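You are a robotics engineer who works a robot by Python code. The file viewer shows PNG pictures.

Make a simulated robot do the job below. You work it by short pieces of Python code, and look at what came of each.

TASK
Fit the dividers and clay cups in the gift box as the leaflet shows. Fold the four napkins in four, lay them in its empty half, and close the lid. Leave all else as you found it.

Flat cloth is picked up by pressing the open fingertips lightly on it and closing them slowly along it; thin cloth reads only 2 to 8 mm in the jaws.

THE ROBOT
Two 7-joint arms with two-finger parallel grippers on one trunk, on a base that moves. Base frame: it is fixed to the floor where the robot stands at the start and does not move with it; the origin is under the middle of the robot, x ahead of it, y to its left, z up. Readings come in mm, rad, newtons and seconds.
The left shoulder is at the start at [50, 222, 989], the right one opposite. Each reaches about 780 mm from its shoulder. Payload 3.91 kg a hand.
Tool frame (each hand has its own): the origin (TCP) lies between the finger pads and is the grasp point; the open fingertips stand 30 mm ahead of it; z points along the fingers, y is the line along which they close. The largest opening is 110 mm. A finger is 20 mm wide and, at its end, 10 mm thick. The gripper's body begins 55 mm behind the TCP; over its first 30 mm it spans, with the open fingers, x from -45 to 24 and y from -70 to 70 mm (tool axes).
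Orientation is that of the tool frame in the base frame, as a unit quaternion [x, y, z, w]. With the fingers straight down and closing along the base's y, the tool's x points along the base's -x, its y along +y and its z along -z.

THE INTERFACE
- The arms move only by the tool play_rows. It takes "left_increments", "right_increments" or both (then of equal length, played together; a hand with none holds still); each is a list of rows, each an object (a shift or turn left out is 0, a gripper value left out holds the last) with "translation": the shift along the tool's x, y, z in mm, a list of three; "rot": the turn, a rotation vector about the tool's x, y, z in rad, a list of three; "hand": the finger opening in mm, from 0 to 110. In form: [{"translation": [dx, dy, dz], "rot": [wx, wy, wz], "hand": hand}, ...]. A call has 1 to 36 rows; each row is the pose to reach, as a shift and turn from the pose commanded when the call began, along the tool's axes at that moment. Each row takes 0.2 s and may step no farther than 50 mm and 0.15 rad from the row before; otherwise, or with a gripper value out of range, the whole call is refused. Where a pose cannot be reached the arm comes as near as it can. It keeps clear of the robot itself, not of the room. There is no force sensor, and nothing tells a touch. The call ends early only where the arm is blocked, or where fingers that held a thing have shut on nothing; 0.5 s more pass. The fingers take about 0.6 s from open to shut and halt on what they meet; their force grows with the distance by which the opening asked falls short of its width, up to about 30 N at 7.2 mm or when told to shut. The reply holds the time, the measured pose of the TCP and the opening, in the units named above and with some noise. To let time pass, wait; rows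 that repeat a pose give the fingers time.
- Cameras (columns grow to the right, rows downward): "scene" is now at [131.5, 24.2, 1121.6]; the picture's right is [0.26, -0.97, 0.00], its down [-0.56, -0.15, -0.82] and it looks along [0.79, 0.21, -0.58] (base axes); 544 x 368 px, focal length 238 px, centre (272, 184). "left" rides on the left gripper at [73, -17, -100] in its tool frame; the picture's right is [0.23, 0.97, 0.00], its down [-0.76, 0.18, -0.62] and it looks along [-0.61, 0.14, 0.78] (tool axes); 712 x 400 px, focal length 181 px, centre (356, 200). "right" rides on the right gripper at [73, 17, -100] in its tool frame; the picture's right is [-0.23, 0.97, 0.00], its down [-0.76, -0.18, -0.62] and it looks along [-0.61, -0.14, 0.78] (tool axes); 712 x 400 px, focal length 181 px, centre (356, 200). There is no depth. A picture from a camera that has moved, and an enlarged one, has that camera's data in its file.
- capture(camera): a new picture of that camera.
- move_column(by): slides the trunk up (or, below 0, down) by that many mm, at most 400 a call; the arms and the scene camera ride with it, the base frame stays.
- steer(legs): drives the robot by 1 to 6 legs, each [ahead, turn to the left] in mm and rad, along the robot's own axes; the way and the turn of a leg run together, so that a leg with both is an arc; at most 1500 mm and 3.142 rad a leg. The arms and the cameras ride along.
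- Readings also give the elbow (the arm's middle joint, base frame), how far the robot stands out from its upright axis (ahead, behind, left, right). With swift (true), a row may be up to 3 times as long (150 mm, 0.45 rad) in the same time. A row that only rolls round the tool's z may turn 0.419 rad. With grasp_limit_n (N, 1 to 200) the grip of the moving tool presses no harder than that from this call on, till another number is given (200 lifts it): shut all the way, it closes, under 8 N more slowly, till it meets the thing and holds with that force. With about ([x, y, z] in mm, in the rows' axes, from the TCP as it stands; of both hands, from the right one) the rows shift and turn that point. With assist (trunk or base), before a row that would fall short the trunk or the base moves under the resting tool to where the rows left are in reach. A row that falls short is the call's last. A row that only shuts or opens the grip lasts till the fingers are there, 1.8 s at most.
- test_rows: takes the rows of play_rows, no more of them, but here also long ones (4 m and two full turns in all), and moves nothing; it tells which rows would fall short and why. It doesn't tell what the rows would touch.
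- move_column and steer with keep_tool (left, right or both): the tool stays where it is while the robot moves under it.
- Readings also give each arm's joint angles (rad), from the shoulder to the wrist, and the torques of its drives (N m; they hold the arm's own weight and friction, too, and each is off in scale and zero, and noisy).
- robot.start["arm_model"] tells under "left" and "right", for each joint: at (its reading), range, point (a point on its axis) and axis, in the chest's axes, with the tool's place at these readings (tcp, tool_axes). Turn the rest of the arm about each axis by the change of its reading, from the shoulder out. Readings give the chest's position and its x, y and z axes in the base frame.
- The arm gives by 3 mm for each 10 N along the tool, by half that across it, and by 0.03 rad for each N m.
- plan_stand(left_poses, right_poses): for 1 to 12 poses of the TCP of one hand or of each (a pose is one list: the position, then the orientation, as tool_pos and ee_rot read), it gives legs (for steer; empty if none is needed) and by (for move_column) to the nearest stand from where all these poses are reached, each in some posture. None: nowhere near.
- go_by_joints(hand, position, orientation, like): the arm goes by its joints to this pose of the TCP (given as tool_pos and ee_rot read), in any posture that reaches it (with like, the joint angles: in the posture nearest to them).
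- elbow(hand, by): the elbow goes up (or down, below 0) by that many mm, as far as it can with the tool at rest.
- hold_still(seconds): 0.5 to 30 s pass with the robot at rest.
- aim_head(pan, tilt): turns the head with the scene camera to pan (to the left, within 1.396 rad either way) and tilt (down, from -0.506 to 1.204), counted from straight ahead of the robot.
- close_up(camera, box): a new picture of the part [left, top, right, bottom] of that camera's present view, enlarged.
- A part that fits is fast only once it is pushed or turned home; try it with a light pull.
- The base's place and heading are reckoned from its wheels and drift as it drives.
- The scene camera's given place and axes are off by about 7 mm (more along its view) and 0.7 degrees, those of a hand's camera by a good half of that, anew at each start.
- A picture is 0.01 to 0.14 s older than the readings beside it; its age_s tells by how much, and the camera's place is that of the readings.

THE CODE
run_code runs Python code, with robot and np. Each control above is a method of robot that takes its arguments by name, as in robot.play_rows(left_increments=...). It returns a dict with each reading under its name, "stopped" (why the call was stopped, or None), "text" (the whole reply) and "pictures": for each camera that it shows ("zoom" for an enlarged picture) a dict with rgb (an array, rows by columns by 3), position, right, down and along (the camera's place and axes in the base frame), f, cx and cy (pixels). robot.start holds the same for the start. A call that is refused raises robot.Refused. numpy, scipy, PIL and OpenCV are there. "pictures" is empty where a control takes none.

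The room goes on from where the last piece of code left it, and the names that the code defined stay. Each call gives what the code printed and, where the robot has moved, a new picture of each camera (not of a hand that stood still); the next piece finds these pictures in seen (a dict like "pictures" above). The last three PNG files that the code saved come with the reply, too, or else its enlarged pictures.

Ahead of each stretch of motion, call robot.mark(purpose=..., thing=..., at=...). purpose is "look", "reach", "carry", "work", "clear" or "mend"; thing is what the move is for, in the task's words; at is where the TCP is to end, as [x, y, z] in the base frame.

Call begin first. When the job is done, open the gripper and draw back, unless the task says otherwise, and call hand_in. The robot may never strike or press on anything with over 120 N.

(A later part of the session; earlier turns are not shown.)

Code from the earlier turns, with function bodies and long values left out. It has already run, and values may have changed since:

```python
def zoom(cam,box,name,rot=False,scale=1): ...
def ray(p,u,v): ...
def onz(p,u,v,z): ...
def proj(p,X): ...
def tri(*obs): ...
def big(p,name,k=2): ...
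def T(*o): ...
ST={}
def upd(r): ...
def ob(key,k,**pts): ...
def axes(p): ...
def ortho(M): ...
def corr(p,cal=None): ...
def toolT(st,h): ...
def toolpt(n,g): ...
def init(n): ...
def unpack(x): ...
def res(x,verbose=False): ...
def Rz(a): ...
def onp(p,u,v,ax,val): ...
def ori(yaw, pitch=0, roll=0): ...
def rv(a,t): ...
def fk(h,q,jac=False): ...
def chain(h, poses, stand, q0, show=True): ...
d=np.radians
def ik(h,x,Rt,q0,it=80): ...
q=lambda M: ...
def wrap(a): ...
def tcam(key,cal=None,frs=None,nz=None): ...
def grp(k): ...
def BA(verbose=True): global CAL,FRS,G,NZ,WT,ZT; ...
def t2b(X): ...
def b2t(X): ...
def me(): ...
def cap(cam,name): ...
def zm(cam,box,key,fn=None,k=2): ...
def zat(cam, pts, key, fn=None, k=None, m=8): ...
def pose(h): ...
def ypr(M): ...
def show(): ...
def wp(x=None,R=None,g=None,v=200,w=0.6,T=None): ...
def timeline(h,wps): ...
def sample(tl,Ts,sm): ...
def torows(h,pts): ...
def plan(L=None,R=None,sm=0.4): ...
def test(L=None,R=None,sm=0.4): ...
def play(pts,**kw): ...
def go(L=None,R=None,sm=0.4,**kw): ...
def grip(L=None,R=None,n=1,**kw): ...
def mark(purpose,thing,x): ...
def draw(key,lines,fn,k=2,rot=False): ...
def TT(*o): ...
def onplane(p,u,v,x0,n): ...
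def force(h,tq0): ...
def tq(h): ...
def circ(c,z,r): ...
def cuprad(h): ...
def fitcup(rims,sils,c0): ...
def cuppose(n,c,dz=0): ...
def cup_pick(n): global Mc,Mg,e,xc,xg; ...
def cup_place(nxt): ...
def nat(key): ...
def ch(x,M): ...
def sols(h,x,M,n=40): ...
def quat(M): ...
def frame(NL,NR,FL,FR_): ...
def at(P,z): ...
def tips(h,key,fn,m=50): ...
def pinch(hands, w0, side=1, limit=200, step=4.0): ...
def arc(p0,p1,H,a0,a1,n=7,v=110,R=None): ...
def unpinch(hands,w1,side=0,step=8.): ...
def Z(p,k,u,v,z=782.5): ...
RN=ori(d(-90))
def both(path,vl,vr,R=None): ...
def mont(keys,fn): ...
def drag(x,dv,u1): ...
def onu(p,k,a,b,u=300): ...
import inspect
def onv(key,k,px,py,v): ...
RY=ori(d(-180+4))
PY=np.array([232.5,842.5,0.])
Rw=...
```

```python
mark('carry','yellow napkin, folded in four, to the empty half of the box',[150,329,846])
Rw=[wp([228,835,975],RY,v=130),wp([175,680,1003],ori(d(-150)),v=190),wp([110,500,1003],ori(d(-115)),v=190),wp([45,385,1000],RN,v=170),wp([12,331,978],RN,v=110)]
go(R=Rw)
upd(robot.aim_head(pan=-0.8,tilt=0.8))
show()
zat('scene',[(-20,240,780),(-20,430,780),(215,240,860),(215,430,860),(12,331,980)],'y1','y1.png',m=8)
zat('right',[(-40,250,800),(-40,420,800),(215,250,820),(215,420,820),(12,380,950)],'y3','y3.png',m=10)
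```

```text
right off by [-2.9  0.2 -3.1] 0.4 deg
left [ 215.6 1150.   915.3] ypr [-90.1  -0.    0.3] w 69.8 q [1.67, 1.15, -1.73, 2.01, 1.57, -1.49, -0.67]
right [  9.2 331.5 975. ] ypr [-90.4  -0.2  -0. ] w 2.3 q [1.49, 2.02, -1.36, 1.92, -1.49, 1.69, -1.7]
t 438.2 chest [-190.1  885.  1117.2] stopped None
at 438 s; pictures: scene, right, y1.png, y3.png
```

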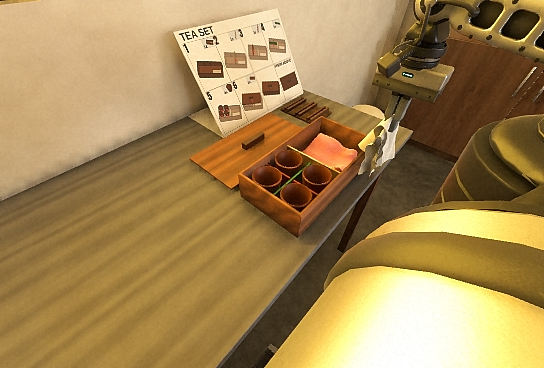

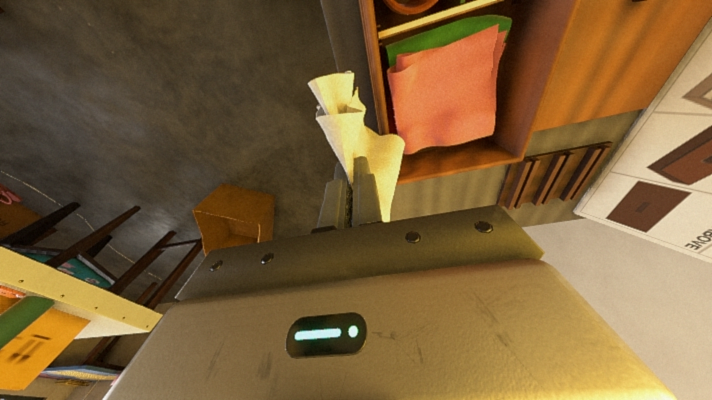

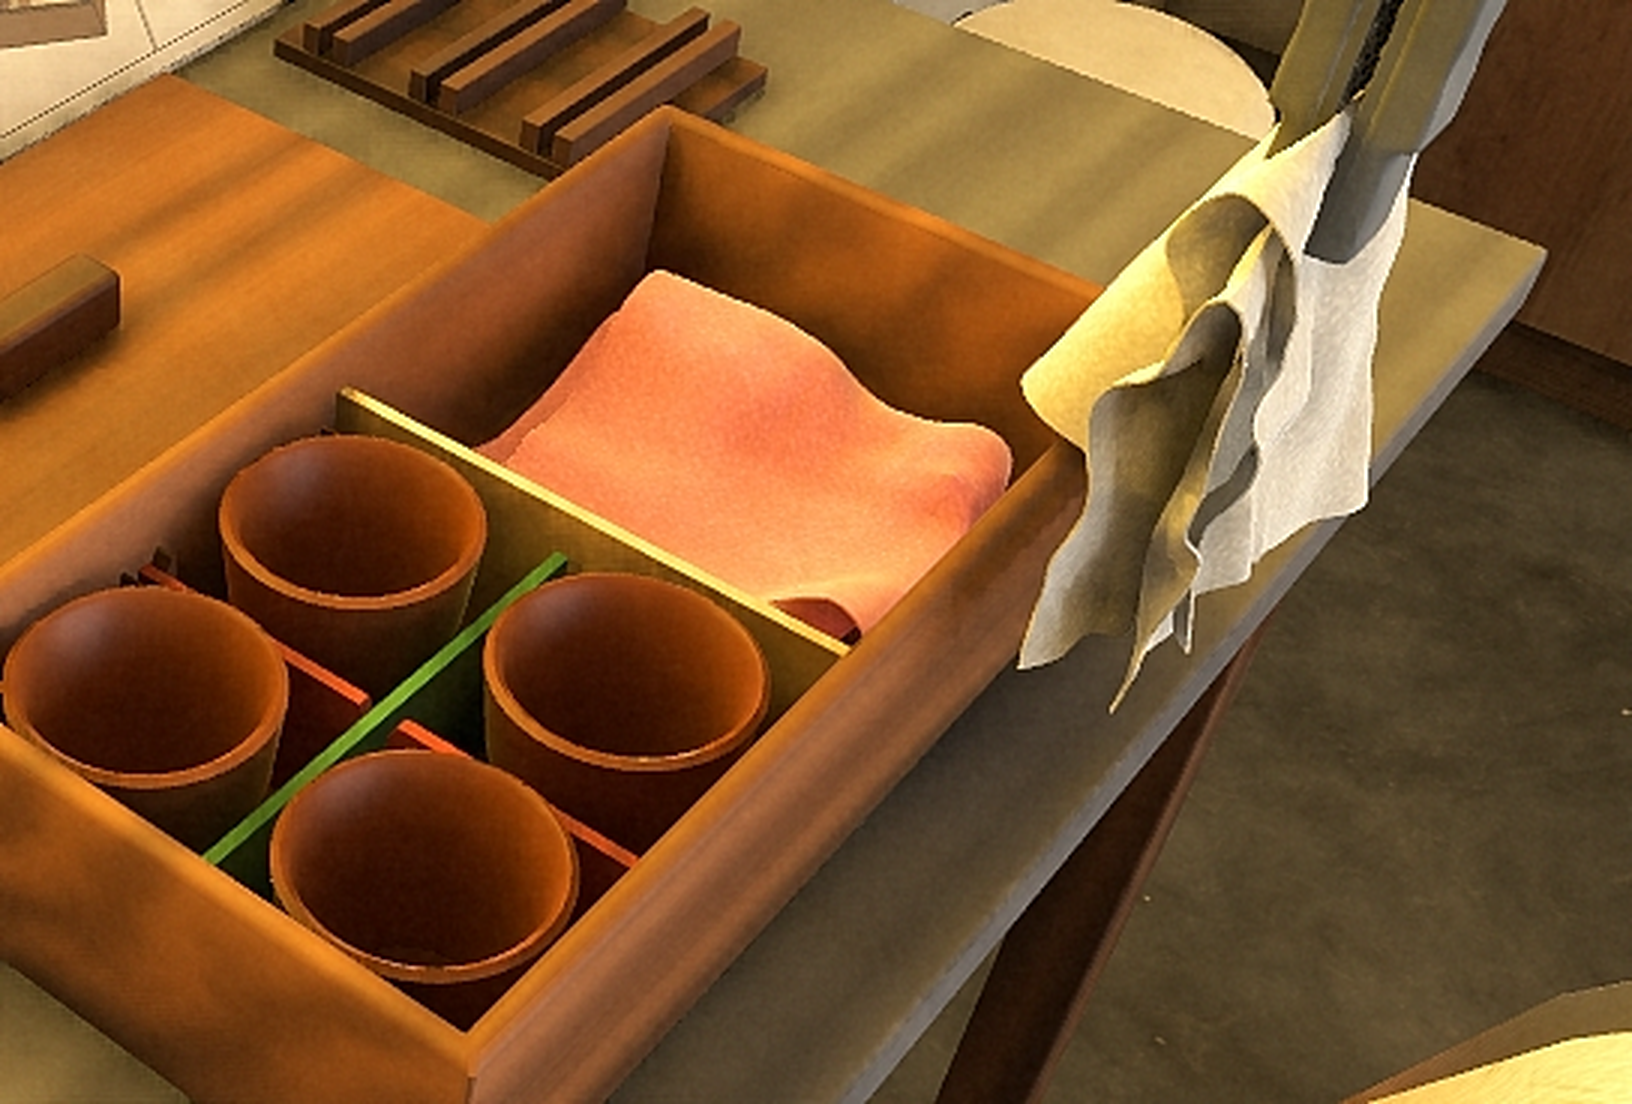

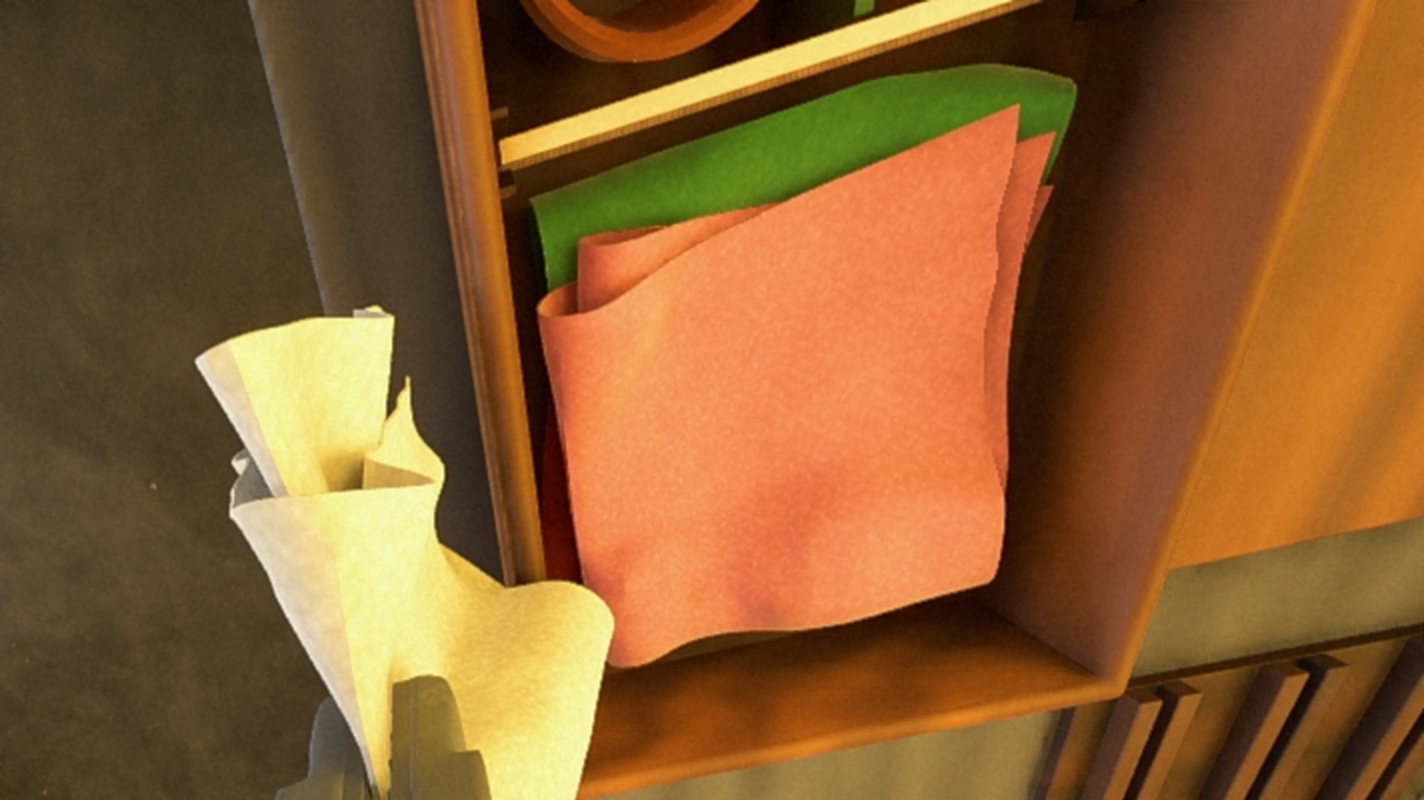

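```python
print('lead closed corner',TT(('y1',3,1023,385),('y3',2,610,615)))
print('lower corner a',TT(('y1',3,1018,667),('y3',2,408,378)),TT(('y1',3,1018,667),('y3',2,378,307)))
print('lower corner b',TT(('y1',3,1112,712),('y3',2,378,307)),TT(('y1',3,1112,712),('y3',2,408,378)))
print('pink far right',TT(('y1',3,655,272),('y3',2,995,580)))
print('pink near right',TT(('y1',3,1000,440),('y3',2,622,665)))
print('pink near-left fold',TT(('y1',3,835,602),('y3',2,560,316)))
print('box corner',TT(('y1',3,668,105),('y3',2,1124,696)))
zat('scene',[(-30,270,850),(-30,400,850),(70,270,970),(70,400,970)],'y4','y4.png',m=5)
```

```text
lead closed corner (array([ 63.4, 309.1, 861.5]), array([0.1, 0.1]))
lower corner a (array([ 21.7, 374. , 832.5]), array([0.7, 0.7])) (array([ 17.8, 391.3, 847.5]), array([0.2, 0.2]))
lower corner b (array([  6.5, 388.3, 842.8]), array([11.3, 11.3])) (array([  9.9, 370.5, 827.1]), array([11.2, 11.2]))
pink far right (array([193. , 273.6, 819. ]), array([0.2, 0.2]))
pink near right (array([ 75.7, 268.9, 812.8]), array([0.9, 0.9]))
pink near-left fold (array([ 66.2, 378.5, 828.1]), array([3.9, 3.9]))
box corner (array([214.1, 245.7, 856.5]), array([0.8, 0.8]))
at 438 s; pictures: y4.png
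```

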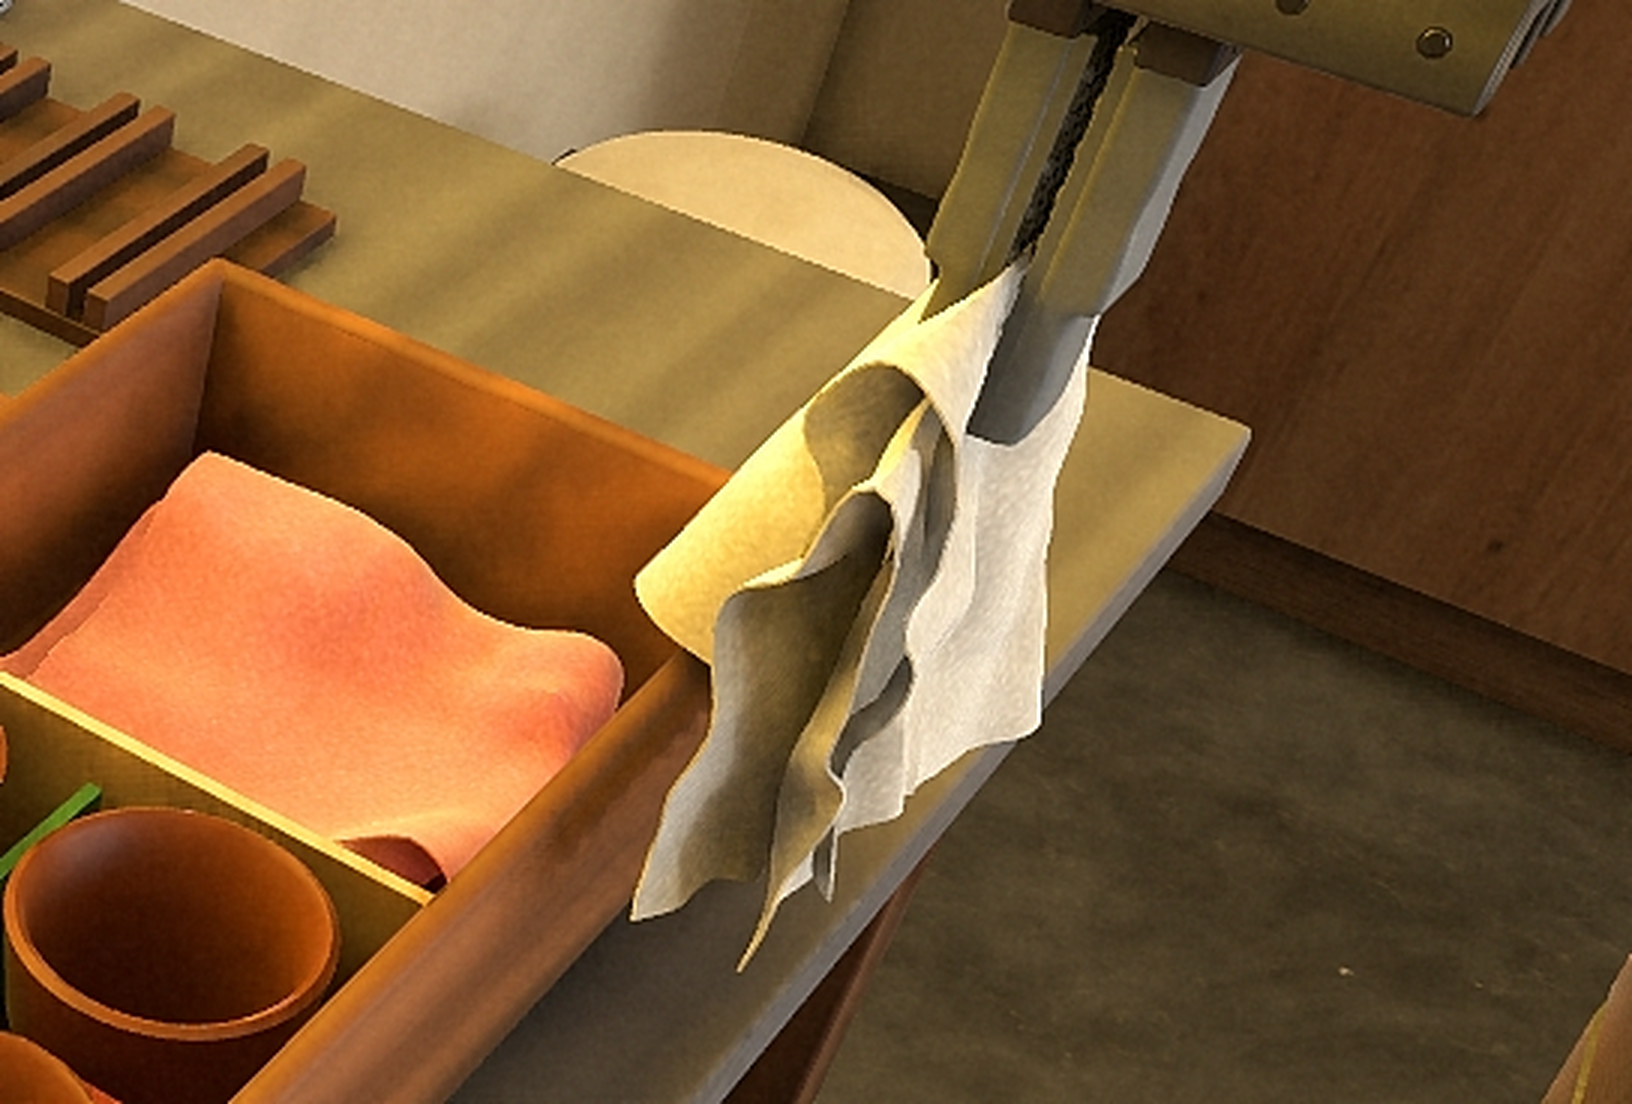

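```python
for p,z in [((437,540),846),((505,588),850),((560,582),855)]: print(Z(tcam('y3'),2,*p,z))
Rw=[wp([-20,305,968],RN,v=100),wp([-20,296,930],RN,v=100),wp([14,324,918],RN,v=80),wp([44,330,911],RN,v=80)]
print(test(R=Rw))
go(R=Rw)
show()
zat('scene',[(-40,240,780),(-40,430,780),(215,240,860),(215,430,860),(44,331,930)],'y1','y1.png',m=8)
zat('right',[(-40,250,800),(-40,420,800),(150,250,820),(150,420,820),(44,380,900)],'y3','y3.png',m=10)
```

```text
[ 20.3 335.5 846. ]
[ 36.7 319.1 850. ]
[ 51.7 319.1 855. ]
11 rows: every row is in reach
{'stopped': None, 'text': 'every row is in reach', 'every row is in reach': '', 'pictures': {}}
left [ 215.6 1150.1  915.3] ypr [-90.1  -0.    0.3] w 69.8 q [1.67, 1.15, -1.73, 2.01, 1.57, -1.49, -0.67]
right [ 43.2 330.4 911.5] ypr [-90.   -0.1   0.1] w 2.3 q [1.5, 1.91, -1.58, 1.86, -1.57, 1.5, -1.66]
t 441.5 chest [-190.1  885.  1117.8] stopped None
at 441 s; pictures: scene, right, y1.png, y3.png
```

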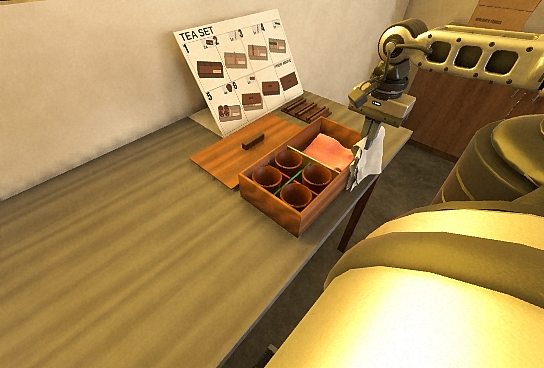

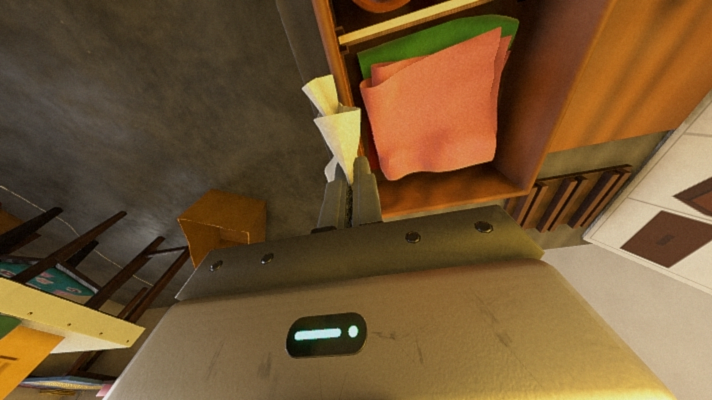

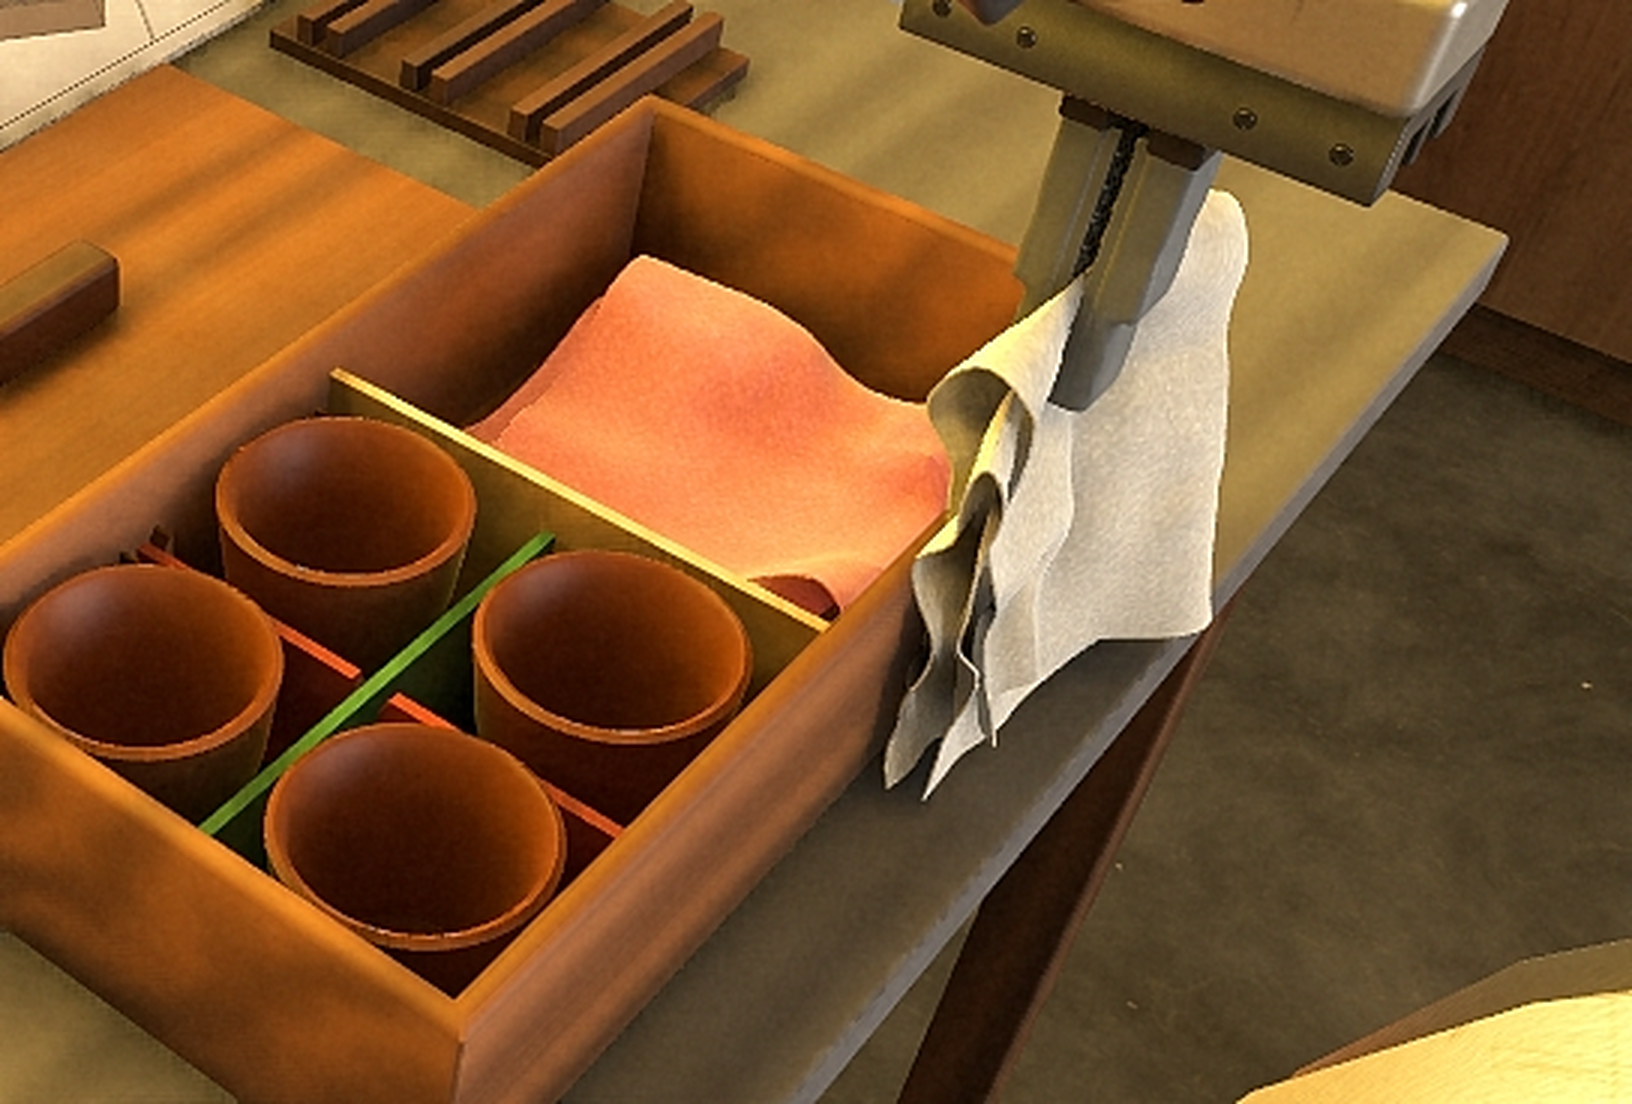

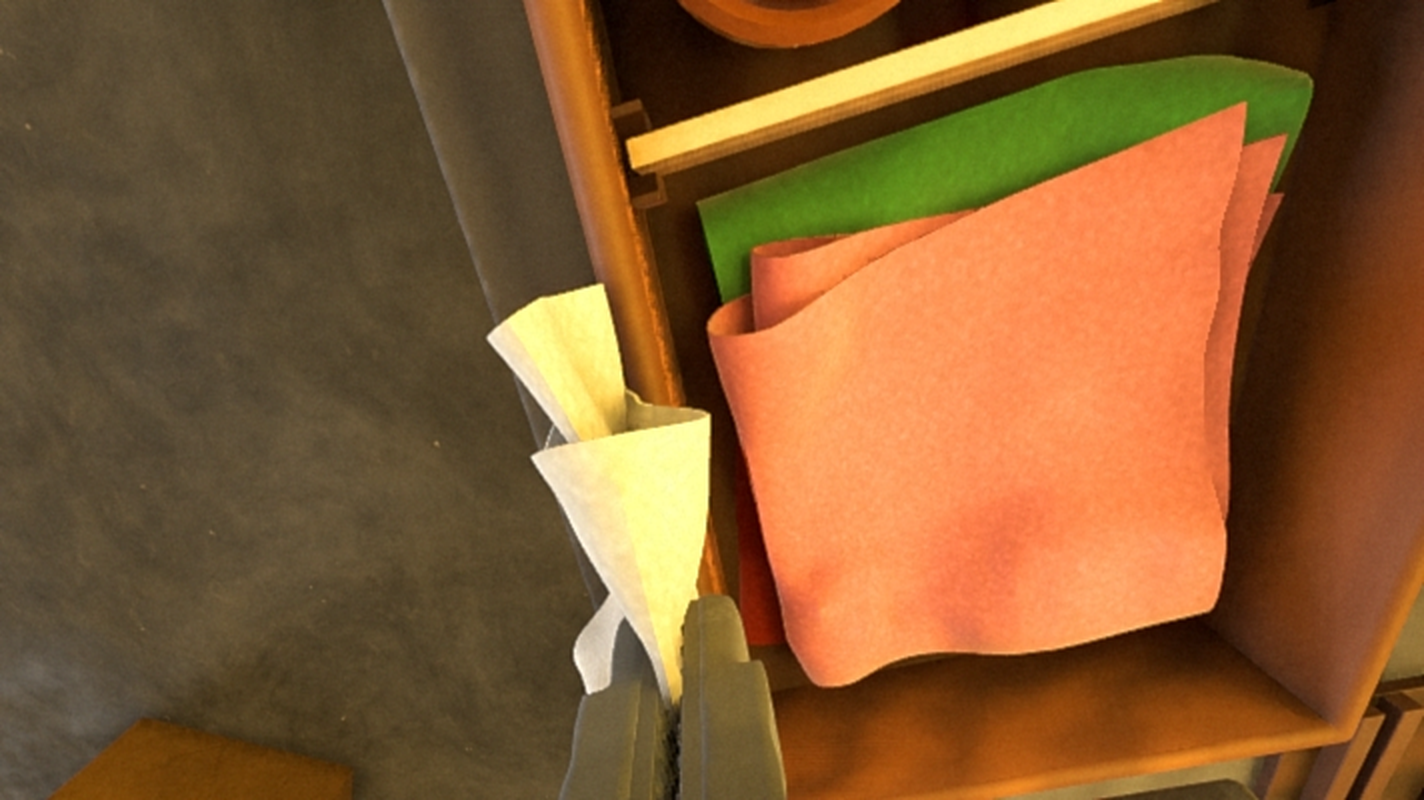

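```python
go(R=[wp([80,330,897],RN,v=80),wp([112,330,877],RN,v=80),wp([130,330,866],RN,v=60)])
show()
zat('scene',[(-20,240,780),(-20,430,780),(215,240,860),(215,430,860),(130,331,900)],'y1','y1.png',m=8)
zat('right',[(0,250,840),(0,420,840),(200,250,820),(200,420,820),(130,380,870)],'y3','y3.png',m=10)
```

```text
left [ 215.6 1150.   915.3] ypr [-90.1  -0.    0.3] w 69.8 q [1.67, 1.15, -1.73, 2.01, 1.57, -1.49, -0.67]
right [130.5 329.5 865.8] ypr [-89.8  -0.2  -0. ] w 2.3 q [1.42, 1.6, -1.63, 1.59, -1.57, 1.36, -1.62]
t 443.8 chest [-190.   885.1 1117.8] stopped None
at 444 s; pictures: scene, right, y1.png, y3.png
```

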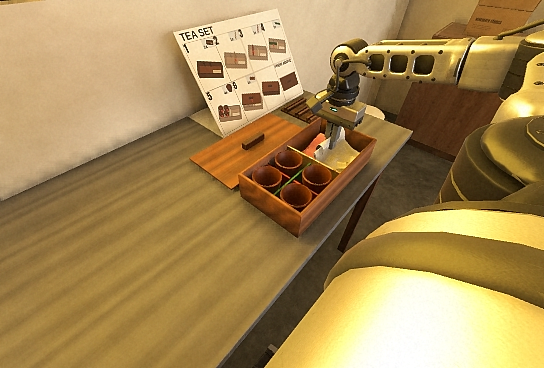

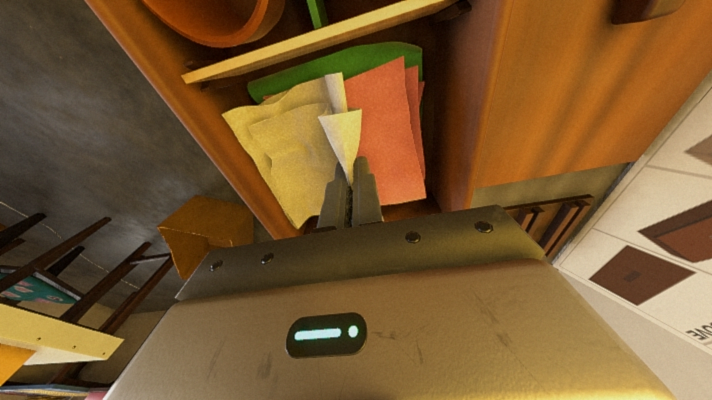

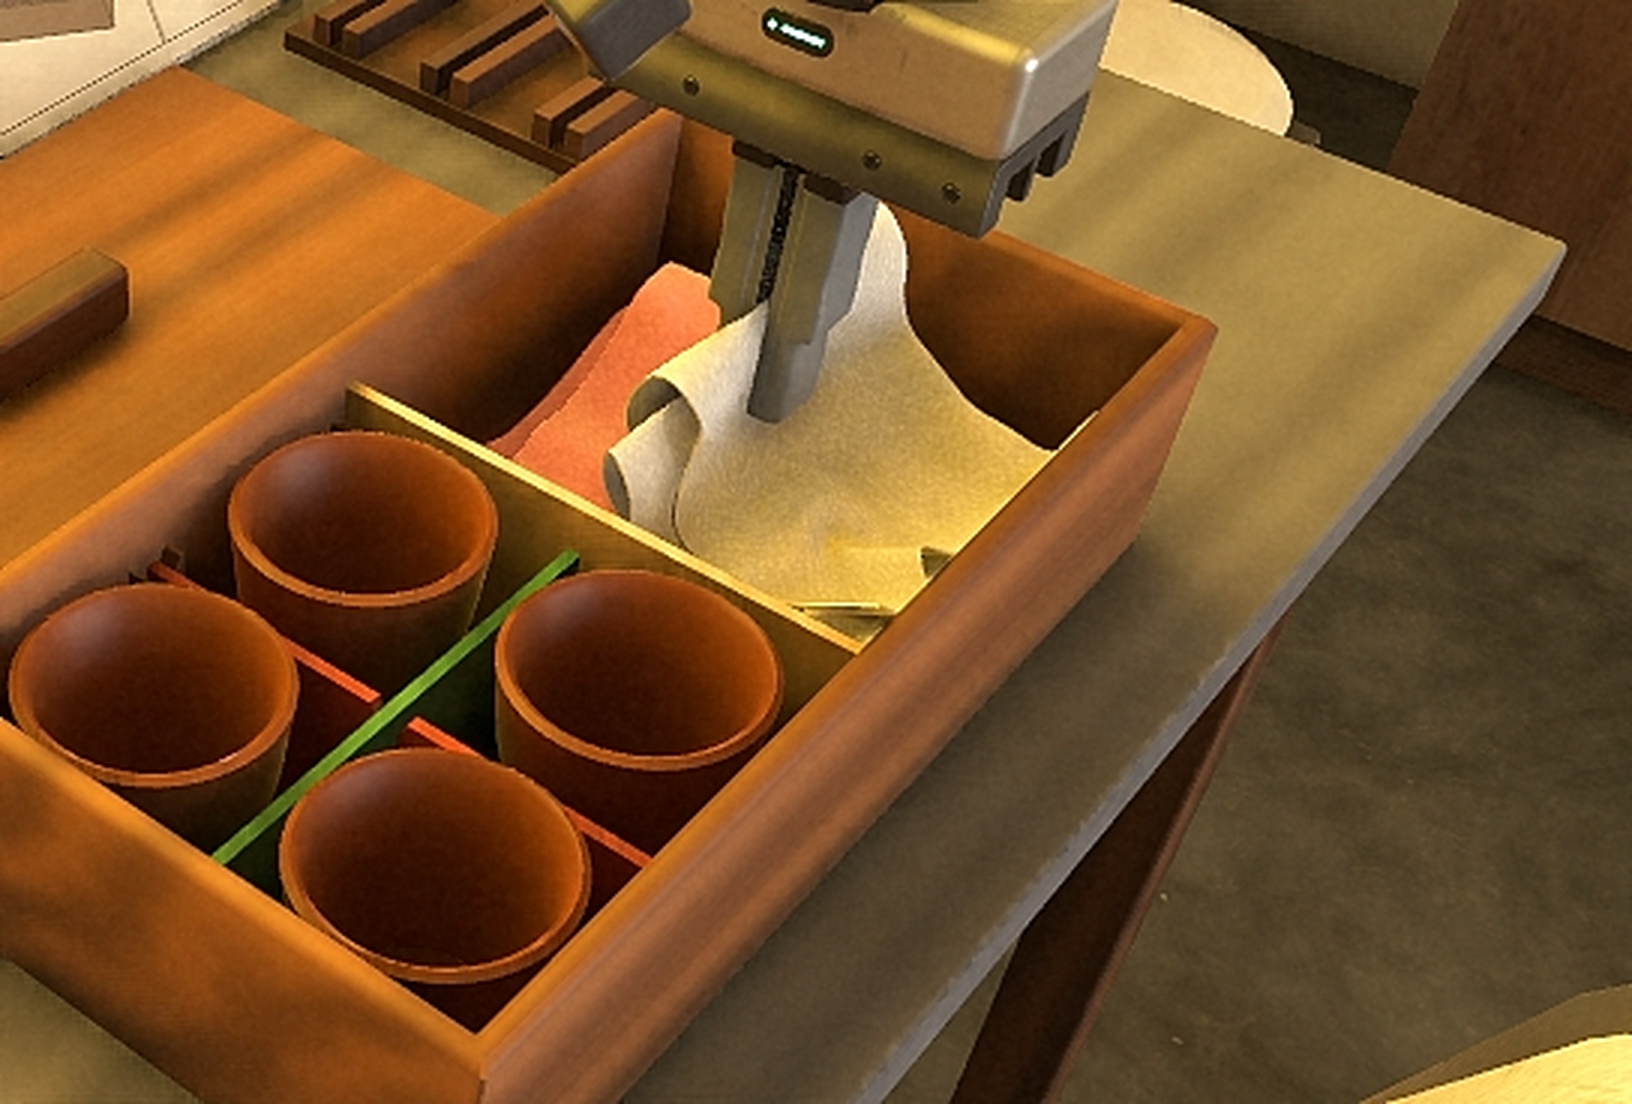

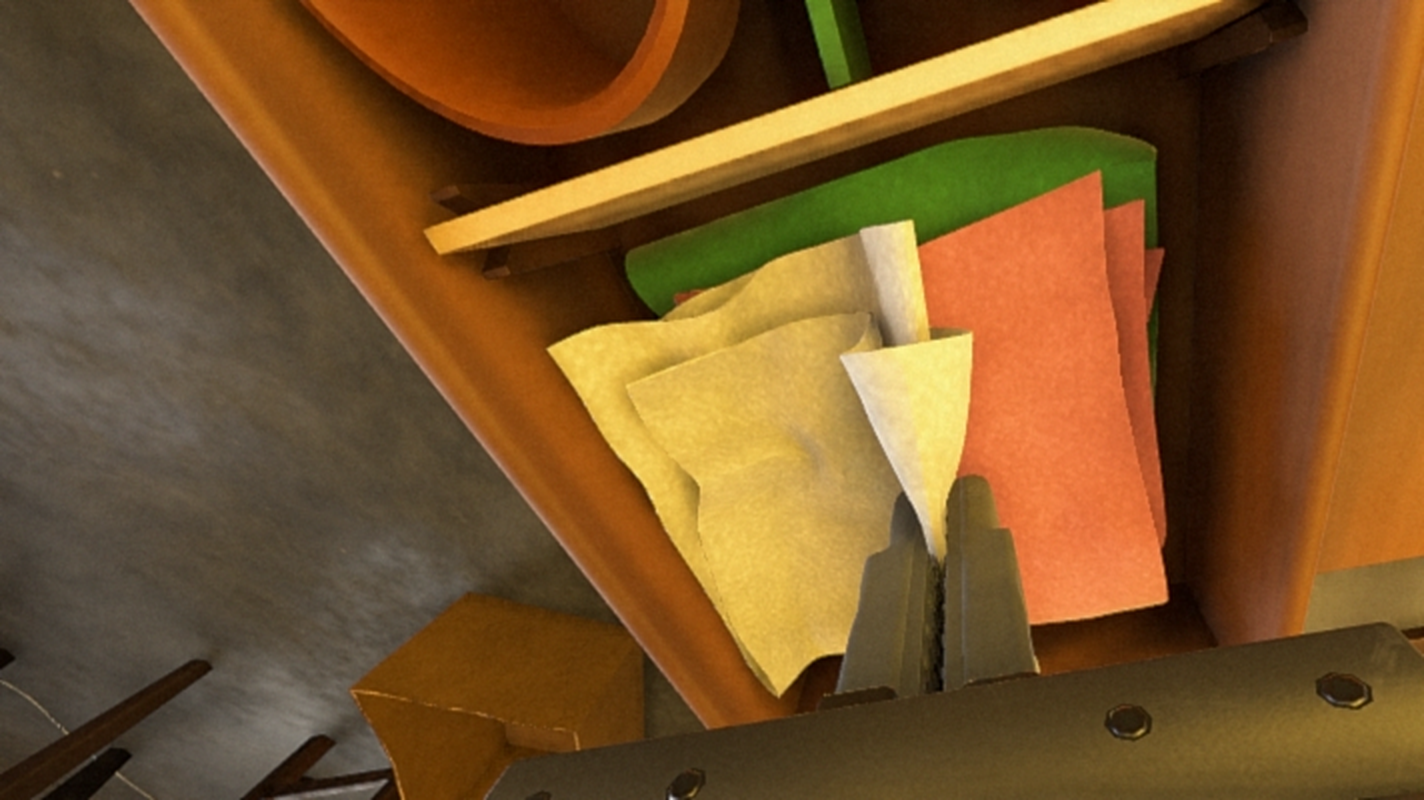

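```python
go(R=[wp([148,330,857],RN,v=60),wp([158,330,851],RN,v=50)])
show()
zat('scene',[(20,240,780),(20,430,780),(215,240,860),(215,430,860),(130,331,900)],'y1','y1.png',m=8)
zat('right',[(30,250,840),(30,420,840),(210,250,820),(210,420,820),(150,380,870)],'y3','y3.png',m=10)
```

```text
left [ 215.6 1150.   915.3] ypr [-90.1  -0.    0.3] w 69.8 q [1.67, 1.15, -1.73, 2.01, 1.57, -1.49, -0.67]
right [157. 330. 851.] ypr [-90.    0.1   0.3] w 2.3 q [1.4, 1.5, -1.63, 1.5, -1.57, 1.33, -1.62]
t 445.2 chest [-190.1  885.  1117.8] stopped None
at 446 s; pictures: scene, right, y1.png, y3.png
```

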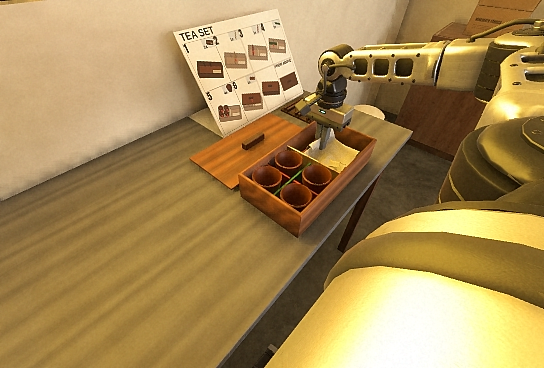

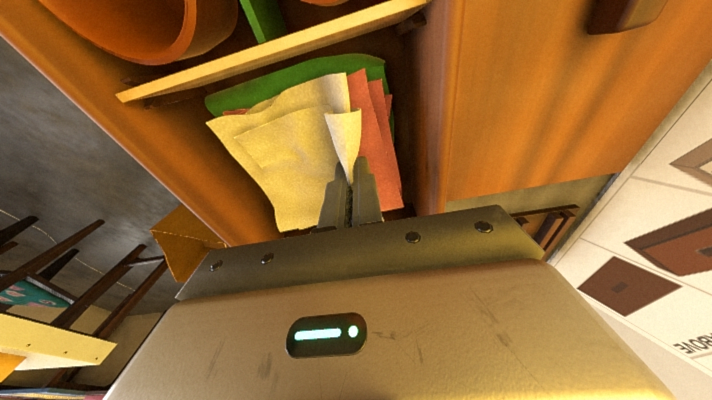

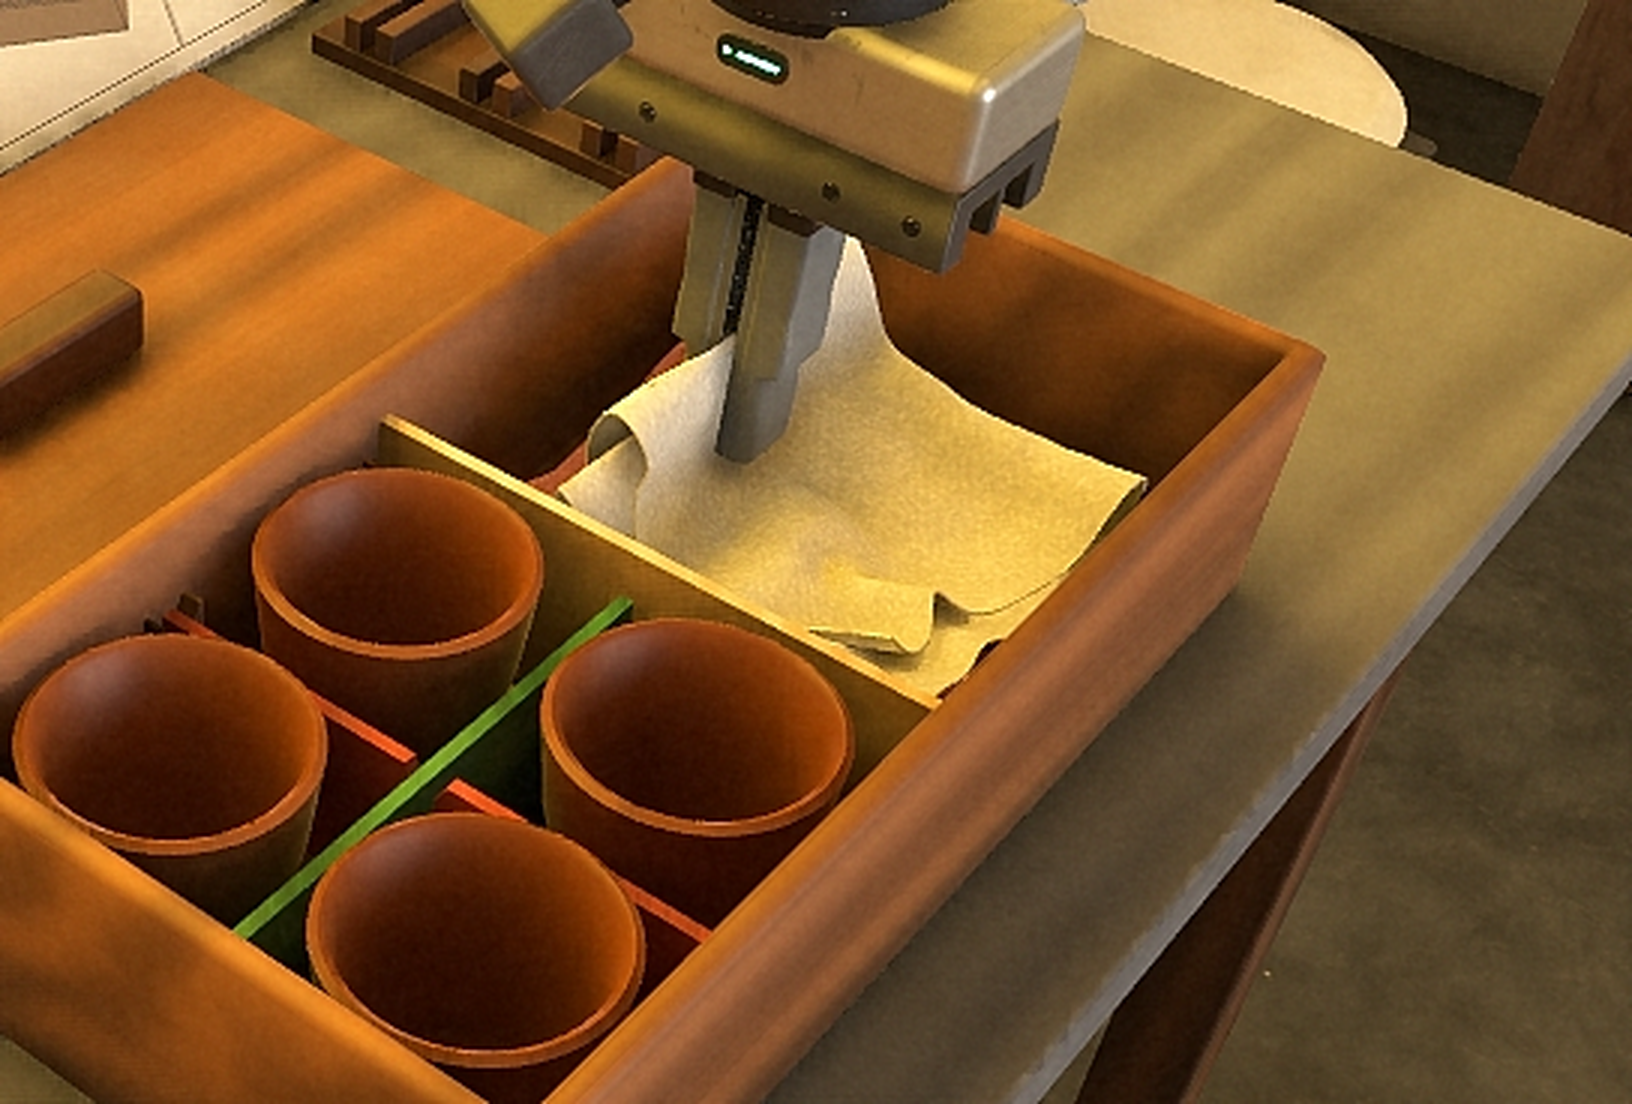

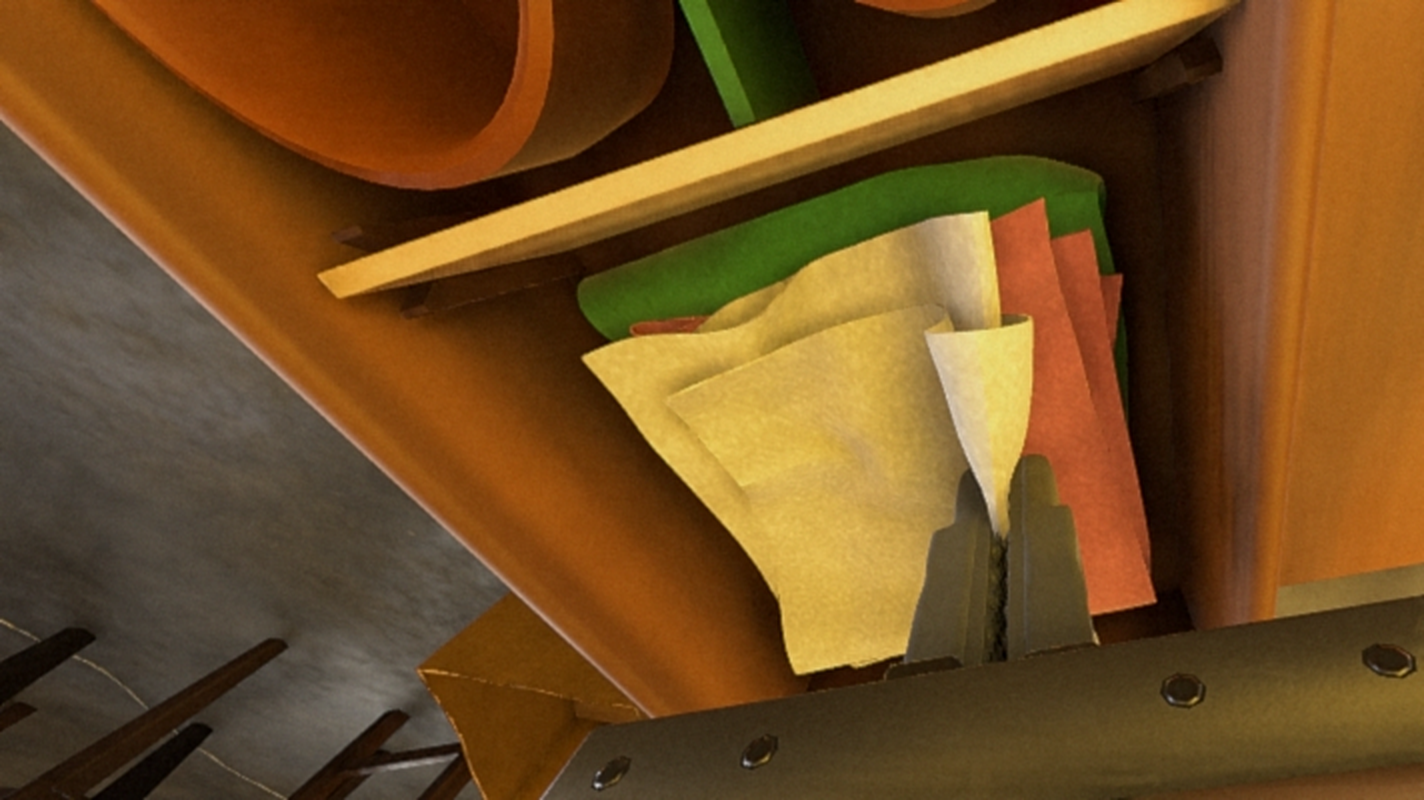

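```python
mark('clear','yellow napkin: let go',[178,330,915])
unpinch(['right'],18,side=1,step=8)
x,_=pose('right')
go(R=[wp([179,330,851],RN,v=40),wp([179,330,880],RN,v=70),wp([172,330,918],RN,v=100)],sm=0.15)
show()
zat('scene',[(20,240,780),(20,430,780),(215,240,860),(215,430,860),(130,331,900)],'y1','y1.png',m=8)
zat('right',[(30,250,840),(30,420,840),(210,250,820),(210,420,820),(150,380,870)],'y3','y3.png',m=10)
```

```text
width 69.8 18.3 None
left [ 215.6 1150.1  915.3] ypr [-90.1  -0.    0.3] w 69.8 q [1.67, 1.15, -1.73, 2.01, 1.57, -1.49, -0.67]
right [171.8 330.3 918.4] ypr [-90.    0.1  -0.4] w 18.3 q [1.5, 1.47, -1.52, 1.47, -1.58, 1.56, -1.62]
t 448.3 chest [-190.1  885.  1117.8] stopped None
at 448 s; pictures: scene, right, y1.png, y3.png
```

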